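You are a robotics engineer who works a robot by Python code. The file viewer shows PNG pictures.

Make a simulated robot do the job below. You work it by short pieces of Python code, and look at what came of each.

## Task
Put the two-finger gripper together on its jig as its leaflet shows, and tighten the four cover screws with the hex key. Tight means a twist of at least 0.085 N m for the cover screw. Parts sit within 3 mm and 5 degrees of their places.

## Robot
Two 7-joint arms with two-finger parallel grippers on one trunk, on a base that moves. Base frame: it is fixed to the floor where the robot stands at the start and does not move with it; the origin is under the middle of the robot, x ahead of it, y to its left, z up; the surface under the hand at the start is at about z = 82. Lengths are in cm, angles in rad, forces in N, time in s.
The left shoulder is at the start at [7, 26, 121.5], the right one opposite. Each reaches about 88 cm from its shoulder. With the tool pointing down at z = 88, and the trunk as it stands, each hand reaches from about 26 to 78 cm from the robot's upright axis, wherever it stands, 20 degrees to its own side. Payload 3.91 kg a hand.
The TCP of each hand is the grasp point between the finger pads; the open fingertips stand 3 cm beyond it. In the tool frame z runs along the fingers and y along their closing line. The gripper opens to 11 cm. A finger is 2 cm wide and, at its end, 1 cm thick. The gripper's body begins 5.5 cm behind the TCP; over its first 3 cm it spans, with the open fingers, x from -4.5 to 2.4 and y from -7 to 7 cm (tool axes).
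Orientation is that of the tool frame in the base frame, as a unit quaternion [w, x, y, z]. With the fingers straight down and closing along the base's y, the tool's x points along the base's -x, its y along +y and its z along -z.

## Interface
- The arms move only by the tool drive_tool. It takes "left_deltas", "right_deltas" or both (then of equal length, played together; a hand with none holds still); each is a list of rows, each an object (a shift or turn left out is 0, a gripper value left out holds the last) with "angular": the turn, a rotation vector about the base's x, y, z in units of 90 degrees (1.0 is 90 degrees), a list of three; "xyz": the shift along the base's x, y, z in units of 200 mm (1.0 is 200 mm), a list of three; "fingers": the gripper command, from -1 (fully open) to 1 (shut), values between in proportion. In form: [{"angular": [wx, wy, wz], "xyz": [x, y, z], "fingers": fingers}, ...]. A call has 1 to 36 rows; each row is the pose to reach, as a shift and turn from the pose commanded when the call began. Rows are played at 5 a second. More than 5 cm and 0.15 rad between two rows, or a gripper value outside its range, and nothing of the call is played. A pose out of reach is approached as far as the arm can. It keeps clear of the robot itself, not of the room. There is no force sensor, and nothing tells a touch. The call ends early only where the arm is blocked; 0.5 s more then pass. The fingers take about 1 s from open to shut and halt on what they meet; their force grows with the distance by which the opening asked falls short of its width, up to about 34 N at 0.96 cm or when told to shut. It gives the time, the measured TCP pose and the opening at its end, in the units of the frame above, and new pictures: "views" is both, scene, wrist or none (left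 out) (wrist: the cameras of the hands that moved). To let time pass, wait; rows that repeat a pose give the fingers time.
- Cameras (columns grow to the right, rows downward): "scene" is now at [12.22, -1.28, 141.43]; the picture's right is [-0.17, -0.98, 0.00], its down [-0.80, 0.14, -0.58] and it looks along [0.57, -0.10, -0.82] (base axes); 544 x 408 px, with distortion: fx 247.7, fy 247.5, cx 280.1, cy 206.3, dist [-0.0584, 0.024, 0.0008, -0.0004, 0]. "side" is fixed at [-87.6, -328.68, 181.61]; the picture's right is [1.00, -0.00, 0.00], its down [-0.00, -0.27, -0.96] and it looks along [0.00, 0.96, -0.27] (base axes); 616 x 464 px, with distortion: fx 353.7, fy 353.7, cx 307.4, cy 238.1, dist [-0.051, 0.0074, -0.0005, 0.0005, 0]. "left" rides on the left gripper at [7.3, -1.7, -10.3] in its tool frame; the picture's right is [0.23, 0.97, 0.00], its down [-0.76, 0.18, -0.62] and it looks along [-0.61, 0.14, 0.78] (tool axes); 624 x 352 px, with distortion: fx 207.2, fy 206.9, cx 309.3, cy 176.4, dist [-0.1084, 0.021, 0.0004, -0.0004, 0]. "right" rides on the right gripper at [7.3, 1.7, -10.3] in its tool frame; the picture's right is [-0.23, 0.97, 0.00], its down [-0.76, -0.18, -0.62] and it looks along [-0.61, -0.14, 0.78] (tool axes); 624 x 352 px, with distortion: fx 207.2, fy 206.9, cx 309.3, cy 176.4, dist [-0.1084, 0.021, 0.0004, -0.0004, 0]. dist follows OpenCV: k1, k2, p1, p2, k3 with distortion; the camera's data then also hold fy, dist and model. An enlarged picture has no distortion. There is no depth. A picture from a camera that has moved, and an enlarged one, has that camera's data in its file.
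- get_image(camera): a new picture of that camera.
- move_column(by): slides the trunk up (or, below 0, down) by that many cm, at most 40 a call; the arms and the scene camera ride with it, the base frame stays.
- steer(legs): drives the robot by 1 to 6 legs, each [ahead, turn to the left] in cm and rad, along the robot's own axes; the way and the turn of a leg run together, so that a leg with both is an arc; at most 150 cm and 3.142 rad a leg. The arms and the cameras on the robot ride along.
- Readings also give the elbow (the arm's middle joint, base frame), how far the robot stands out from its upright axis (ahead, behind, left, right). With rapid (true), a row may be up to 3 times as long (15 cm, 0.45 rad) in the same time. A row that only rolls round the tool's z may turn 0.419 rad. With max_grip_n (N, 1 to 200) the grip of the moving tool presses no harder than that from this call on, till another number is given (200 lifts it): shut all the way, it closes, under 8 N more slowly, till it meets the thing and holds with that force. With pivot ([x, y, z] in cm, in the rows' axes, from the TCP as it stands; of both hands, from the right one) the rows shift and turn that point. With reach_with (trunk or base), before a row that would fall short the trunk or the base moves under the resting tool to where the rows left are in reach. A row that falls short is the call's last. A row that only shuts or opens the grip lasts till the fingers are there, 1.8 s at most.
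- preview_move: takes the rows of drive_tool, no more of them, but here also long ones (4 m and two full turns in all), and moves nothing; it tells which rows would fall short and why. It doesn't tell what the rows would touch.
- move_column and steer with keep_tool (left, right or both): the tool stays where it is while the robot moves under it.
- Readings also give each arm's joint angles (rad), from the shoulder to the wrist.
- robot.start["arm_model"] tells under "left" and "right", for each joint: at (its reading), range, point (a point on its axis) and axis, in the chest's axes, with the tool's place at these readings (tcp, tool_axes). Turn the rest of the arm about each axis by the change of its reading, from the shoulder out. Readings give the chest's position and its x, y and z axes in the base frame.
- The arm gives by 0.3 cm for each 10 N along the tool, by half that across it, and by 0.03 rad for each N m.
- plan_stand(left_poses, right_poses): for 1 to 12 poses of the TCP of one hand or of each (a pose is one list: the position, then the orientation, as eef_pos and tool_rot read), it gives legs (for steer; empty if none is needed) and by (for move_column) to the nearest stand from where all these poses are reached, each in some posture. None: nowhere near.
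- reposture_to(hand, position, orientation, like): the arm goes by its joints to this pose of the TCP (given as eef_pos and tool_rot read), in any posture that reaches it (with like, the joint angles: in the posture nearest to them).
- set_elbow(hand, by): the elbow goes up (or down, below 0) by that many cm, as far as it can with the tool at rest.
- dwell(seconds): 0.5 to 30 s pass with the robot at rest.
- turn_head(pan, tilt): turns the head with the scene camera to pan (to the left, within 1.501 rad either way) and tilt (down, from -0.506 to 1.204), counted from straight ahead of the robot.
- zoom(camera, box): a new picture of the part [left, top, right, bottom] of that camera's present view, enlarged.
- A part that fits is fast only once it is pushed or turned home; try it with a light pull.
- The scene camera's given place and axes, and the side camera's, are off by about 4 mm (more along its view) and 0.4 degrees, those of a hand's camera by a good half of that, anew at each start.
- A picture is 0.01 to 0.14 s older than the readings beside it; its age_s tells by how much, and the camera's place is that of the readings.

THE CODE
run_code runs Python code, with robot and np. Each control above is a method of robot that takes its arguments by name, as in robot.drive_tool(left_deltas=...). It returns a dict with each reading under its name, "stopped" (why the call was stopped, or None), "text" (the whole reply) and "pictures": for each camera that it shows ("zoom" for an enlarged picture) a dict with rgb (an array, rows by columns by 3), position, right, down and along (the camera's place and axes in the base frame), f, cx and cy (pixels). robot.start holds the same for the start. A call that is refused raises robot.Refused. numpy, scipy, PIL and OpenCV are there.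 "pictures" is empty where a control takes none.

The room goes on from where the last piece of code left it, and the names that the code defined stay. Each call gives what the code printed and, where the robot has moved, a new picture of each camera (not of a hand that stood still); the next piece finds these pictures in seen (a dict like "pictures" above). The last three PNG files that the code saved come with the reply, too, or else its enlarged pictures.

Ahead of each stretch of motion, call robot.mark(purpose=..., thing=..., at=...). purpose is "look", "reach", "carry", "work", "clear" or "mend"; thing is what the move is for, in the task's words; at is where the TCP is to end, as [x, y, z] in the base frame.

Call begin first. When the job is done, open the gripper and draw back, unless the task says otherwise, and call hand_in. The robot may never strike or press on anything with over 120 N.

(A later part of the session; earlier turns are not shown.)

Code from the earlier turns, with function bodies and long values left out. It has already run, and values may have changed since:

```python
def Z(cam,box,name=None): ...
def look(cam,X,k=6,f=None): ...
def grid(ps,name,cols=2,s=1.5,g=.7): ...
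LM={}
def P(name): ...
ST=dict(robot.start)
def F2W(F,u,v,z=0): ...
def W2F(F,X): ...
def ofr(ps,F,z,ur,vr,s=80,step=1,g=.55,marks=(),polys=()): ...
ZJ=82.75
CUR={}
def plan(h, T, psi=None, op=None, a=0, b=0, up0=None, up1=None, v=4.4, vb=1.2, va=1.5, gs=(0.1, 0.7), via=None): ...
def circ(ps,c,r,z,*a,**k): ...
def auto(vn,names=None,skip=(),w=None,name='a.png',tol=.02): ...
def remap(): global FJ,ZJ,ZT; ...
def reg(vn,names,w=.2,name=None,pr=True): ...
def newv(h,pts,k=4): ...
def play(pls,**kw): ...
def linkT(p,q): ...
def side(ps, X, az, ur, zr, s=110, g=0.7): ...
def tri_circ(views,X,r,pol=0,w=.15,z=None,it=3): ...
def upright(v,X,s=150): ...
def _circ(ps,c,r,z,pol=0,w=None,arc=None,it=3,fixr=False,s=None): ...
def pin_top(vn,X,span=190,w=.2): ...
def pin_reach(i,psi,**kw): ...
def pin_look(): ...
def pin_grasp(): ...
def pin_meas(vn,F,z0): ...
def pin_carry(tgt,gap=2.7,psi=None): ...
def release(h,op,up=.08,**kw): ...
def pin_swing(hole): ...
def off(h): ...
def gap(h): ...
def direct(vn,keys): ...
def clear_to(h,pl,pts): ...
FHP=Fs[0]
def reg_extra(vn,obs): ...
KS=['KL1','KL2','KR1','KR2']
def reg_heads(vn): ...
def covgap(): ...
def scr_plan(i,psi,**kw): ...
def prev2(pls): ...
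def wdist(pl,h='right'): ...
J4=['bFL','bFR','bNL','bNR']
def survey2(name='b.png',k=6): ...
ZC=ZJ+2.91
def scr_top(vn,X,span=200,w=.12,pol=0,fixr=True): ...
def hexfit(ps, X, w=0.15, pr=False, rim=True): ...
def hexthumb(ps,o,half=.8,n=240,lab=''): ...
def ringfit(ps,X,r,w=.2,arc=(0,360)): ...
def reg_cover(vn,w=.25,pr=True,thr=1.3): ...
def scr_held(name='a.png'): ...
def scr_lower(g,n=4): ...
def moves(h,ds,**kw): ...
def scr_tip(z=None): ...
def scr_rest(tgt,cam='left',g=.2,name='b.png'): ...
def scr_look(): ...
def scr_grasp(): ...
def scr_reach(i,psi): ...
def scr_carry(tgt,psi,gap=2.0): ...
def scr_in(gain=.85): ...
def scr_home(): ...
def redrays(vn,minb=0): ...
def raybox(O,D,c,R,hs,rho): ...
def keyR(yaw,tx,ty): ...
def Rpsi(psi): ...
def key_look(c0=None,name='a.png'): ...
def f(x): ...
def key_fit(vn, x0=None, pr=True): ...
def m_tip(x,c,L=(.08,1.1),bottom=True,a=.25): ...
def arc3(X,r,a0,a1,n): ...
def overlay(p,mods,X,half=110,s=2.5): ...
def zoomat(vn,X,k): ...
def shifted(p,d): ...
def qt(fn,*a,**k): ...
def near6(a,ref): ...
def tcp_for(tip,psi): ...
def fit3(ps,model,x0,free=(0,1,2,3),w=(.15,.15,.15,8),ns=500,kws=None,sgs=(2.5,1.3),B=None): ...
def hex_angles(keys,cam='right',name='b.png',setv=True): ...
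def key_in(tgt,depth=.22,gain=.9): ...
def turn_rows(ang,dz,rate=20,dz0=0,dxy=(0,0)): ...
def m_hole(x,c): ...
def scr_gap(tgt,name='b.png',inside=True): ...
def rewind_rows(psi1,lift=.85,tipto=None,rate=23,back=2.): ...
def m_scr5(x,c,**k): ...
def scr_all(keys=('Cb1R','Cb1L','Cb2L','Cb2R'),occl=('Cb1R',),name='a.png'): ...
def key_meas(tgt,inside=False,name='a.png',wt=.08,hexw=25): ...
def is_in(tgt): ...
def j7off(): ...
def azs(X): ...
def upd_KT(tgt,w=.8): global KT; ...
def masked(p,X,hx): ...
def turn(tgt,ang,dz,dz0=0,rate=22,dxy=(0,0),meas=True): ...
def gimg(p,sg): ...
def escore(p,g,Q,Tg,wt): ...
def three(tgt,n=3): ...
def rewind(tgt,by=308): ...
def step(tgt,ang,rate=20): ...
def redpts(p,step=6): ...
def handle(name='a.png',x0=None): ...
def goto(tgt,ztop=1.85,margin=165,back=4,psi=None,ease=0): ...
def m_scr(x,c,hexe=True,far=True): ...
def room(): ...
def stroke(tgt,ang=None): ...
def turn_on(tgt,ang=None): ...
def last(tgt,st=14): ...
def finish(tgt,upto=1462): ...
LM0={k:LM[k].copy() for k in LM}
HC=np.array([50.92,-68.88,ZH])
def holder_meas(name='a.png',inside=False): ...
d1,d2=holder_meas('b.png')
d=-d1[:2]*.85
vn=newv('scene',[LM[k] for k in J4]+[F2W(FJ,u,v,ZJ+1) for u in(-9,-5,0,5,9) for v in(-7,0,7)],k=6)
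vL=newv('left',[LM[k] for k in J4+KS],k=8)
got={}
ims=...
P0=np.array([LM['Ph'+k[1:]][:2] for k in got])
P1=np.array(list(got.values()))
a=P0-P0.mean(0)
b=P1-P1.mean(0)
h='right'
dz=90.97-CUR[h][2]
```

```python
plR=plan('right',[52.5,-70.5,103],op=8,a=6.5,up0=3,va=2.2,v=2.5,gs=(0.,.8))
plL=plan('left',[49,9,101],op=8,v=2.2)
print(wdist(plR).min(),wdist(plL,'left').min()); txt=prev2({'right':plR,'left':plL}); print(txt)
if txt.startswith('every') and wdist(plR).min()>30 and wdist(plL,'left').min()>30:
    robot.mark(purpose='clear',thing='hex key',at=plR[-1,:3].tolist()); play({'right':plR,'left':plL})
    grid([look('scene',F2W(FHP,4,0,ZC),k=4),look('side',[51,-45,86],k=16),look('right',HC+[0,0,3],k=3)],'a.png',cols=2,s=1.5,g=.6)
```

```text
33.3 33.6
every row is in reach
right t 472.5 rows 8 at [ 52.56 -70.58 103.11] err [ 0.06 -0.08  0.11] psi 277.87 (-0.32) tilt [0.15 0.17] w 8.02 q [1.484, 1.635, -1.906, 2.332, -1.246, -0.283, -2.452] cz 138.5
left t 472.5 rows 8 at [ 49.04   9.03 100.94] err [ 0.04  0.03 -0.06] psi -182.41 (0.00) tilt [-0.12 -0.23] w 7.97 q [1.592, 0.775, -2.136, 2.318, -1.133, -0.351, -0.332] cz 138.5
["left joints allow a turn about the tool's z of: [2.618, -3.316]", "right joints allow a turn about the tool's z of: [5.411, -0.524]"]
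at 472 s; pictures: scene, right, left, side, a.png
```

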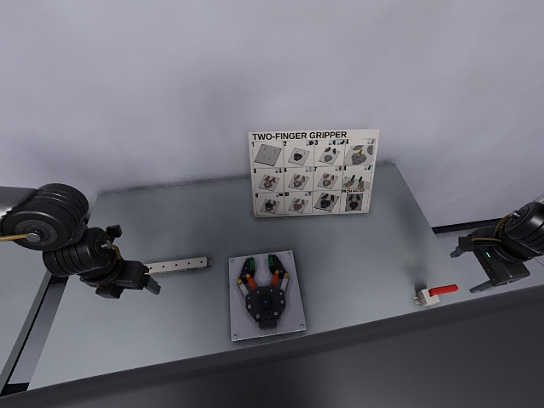

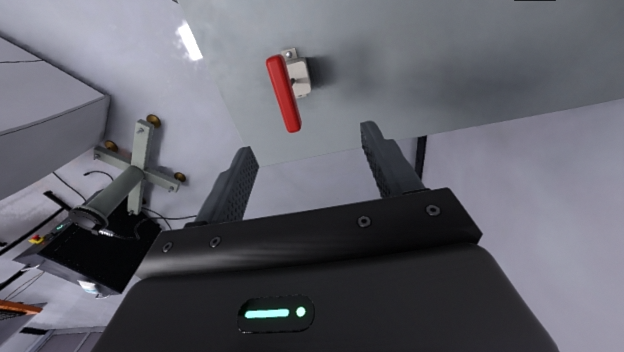

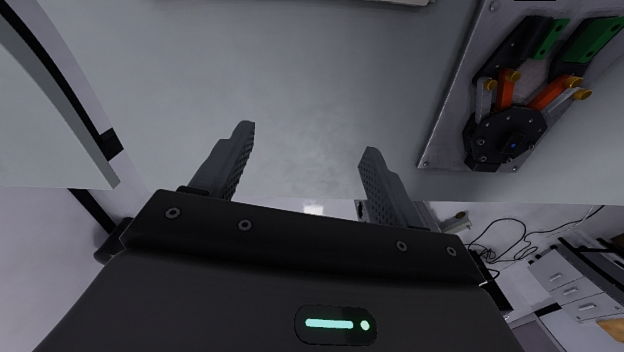

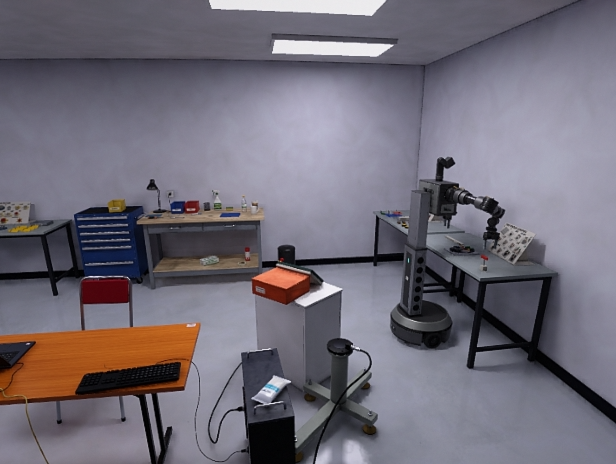

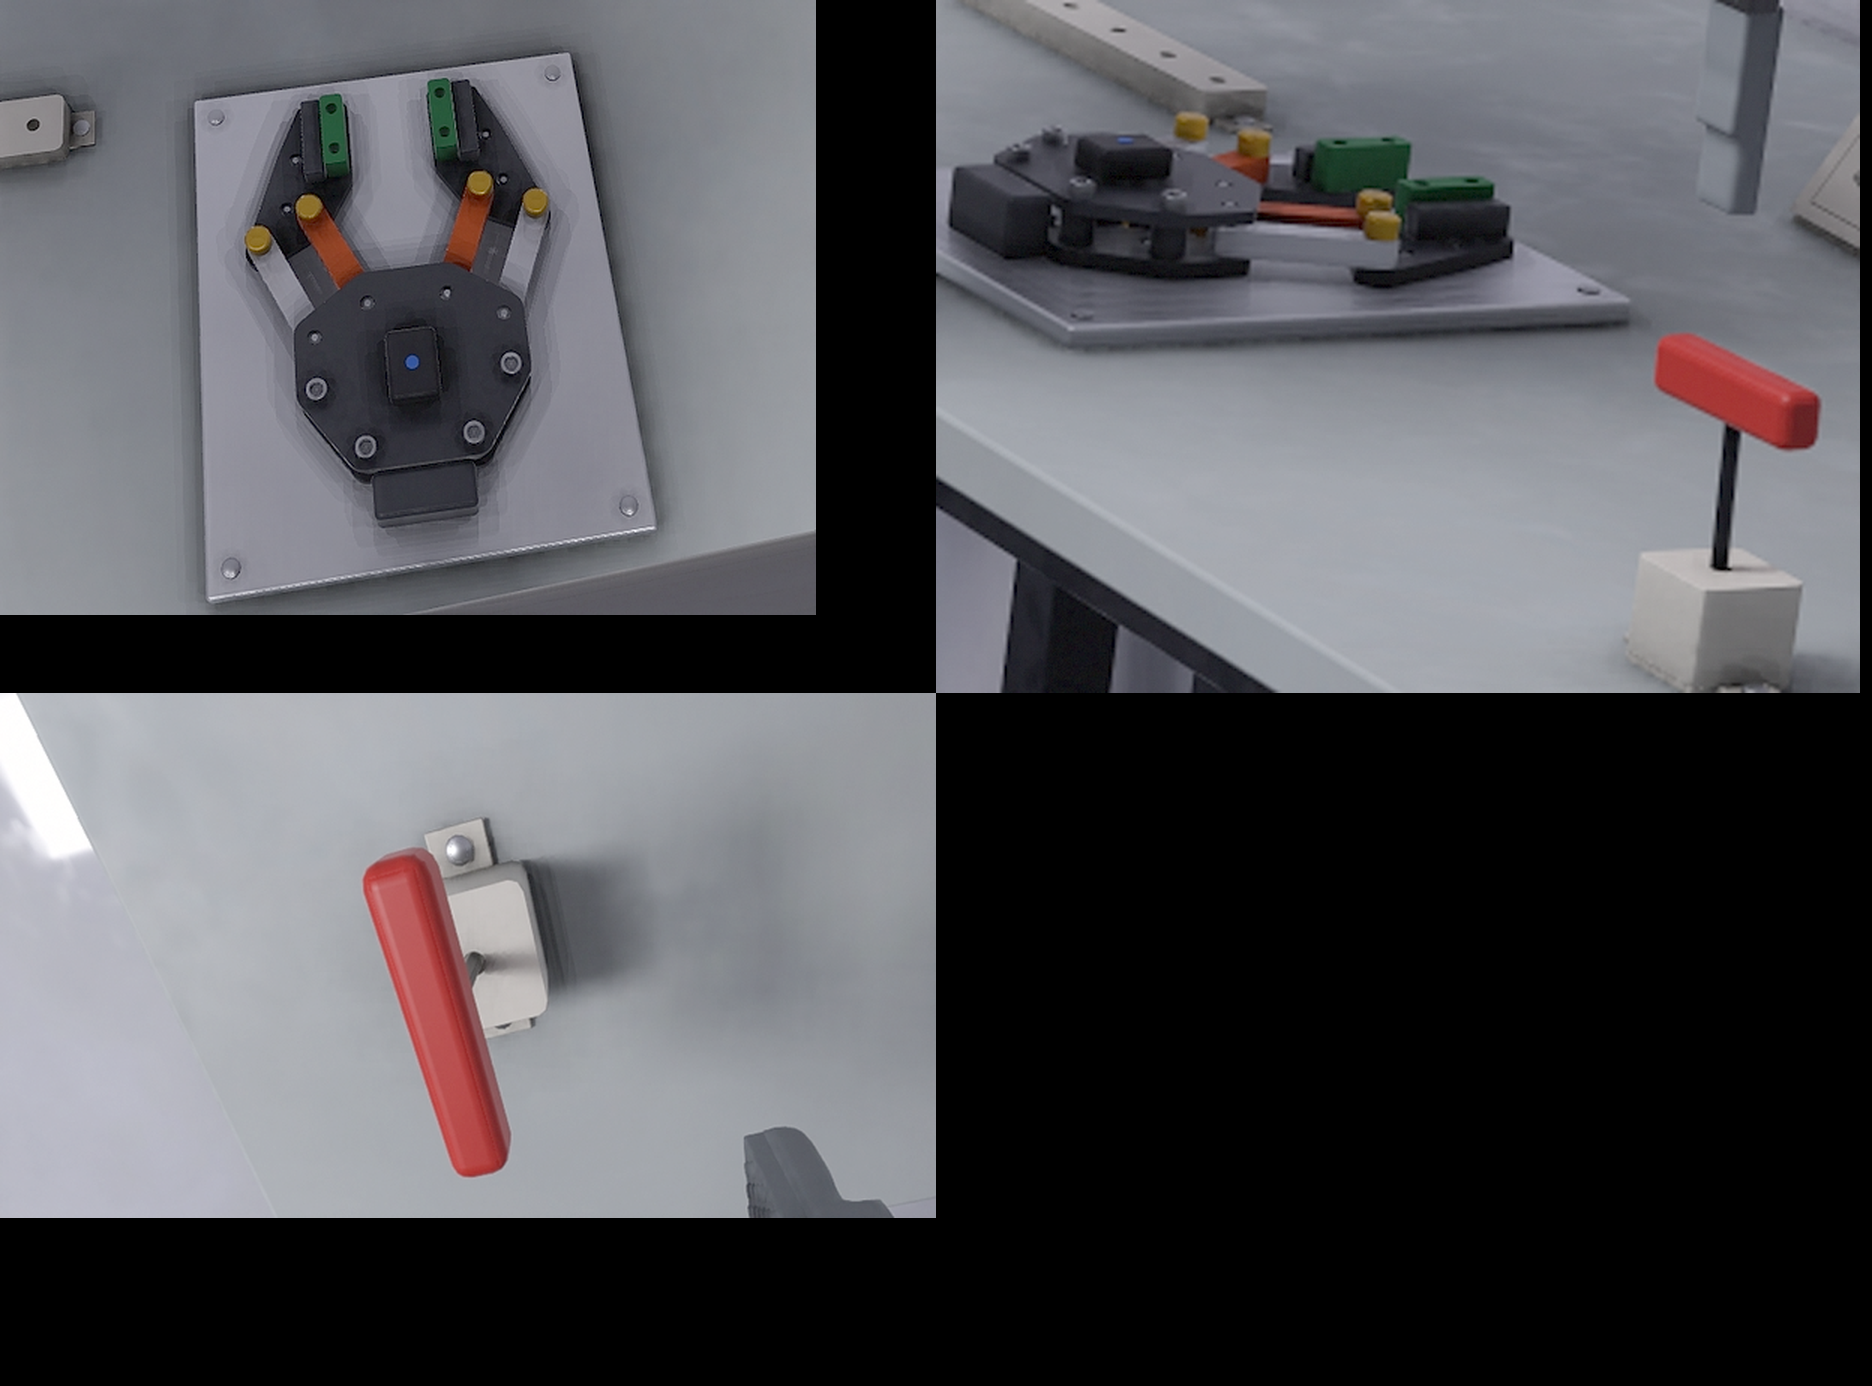

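```python
grid([Z('scene',[246,122,382,224]),Z('scene',[305,160,385,220])],'a.png',cols=2,s=1.7,g=.9)
```

```text
at 472 s; pictures: a.png
```

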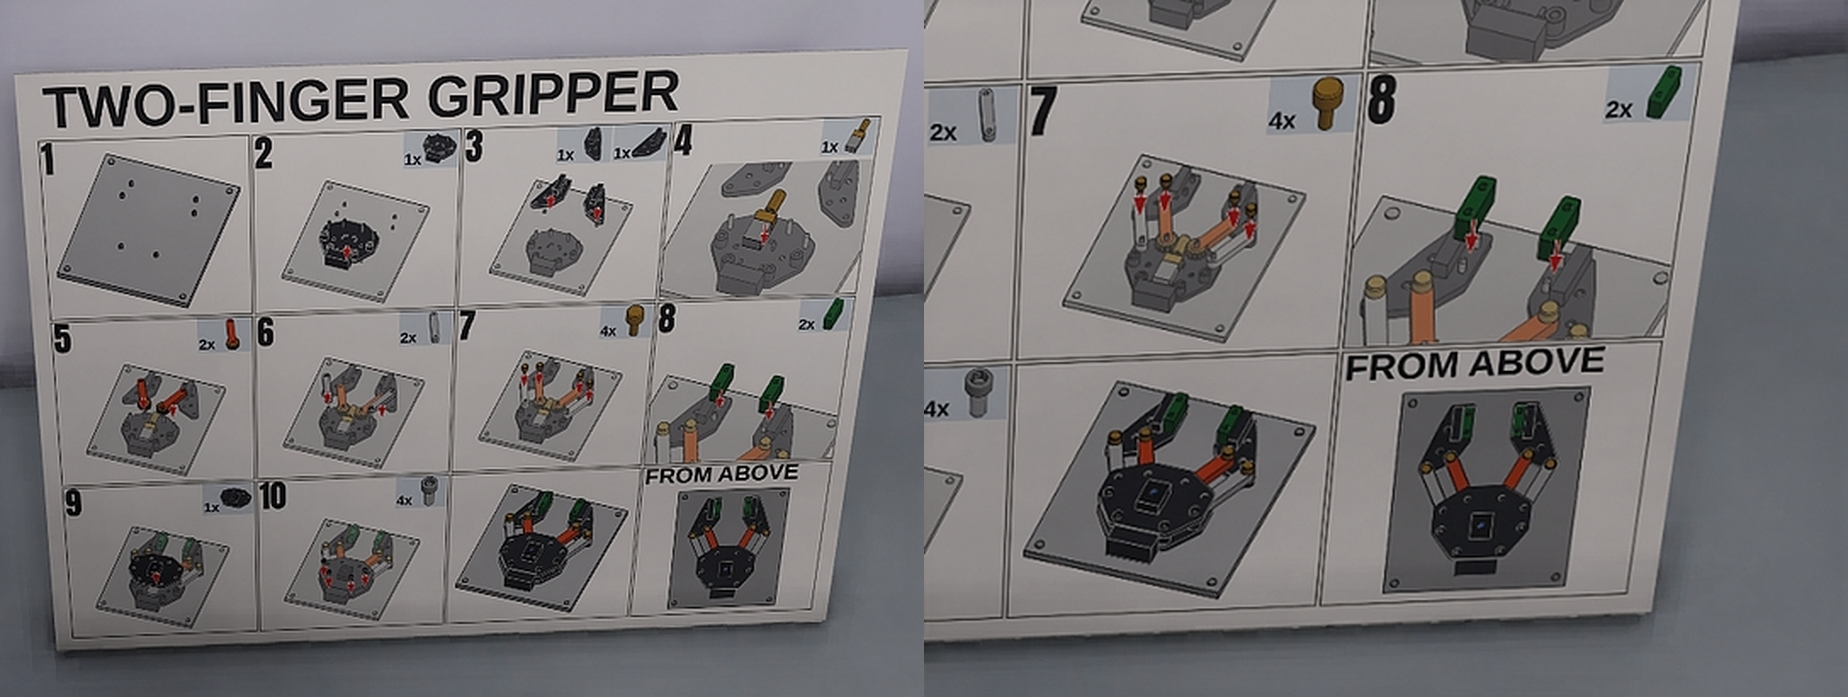

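Request:
hand_in()

```text
Handed in.
```

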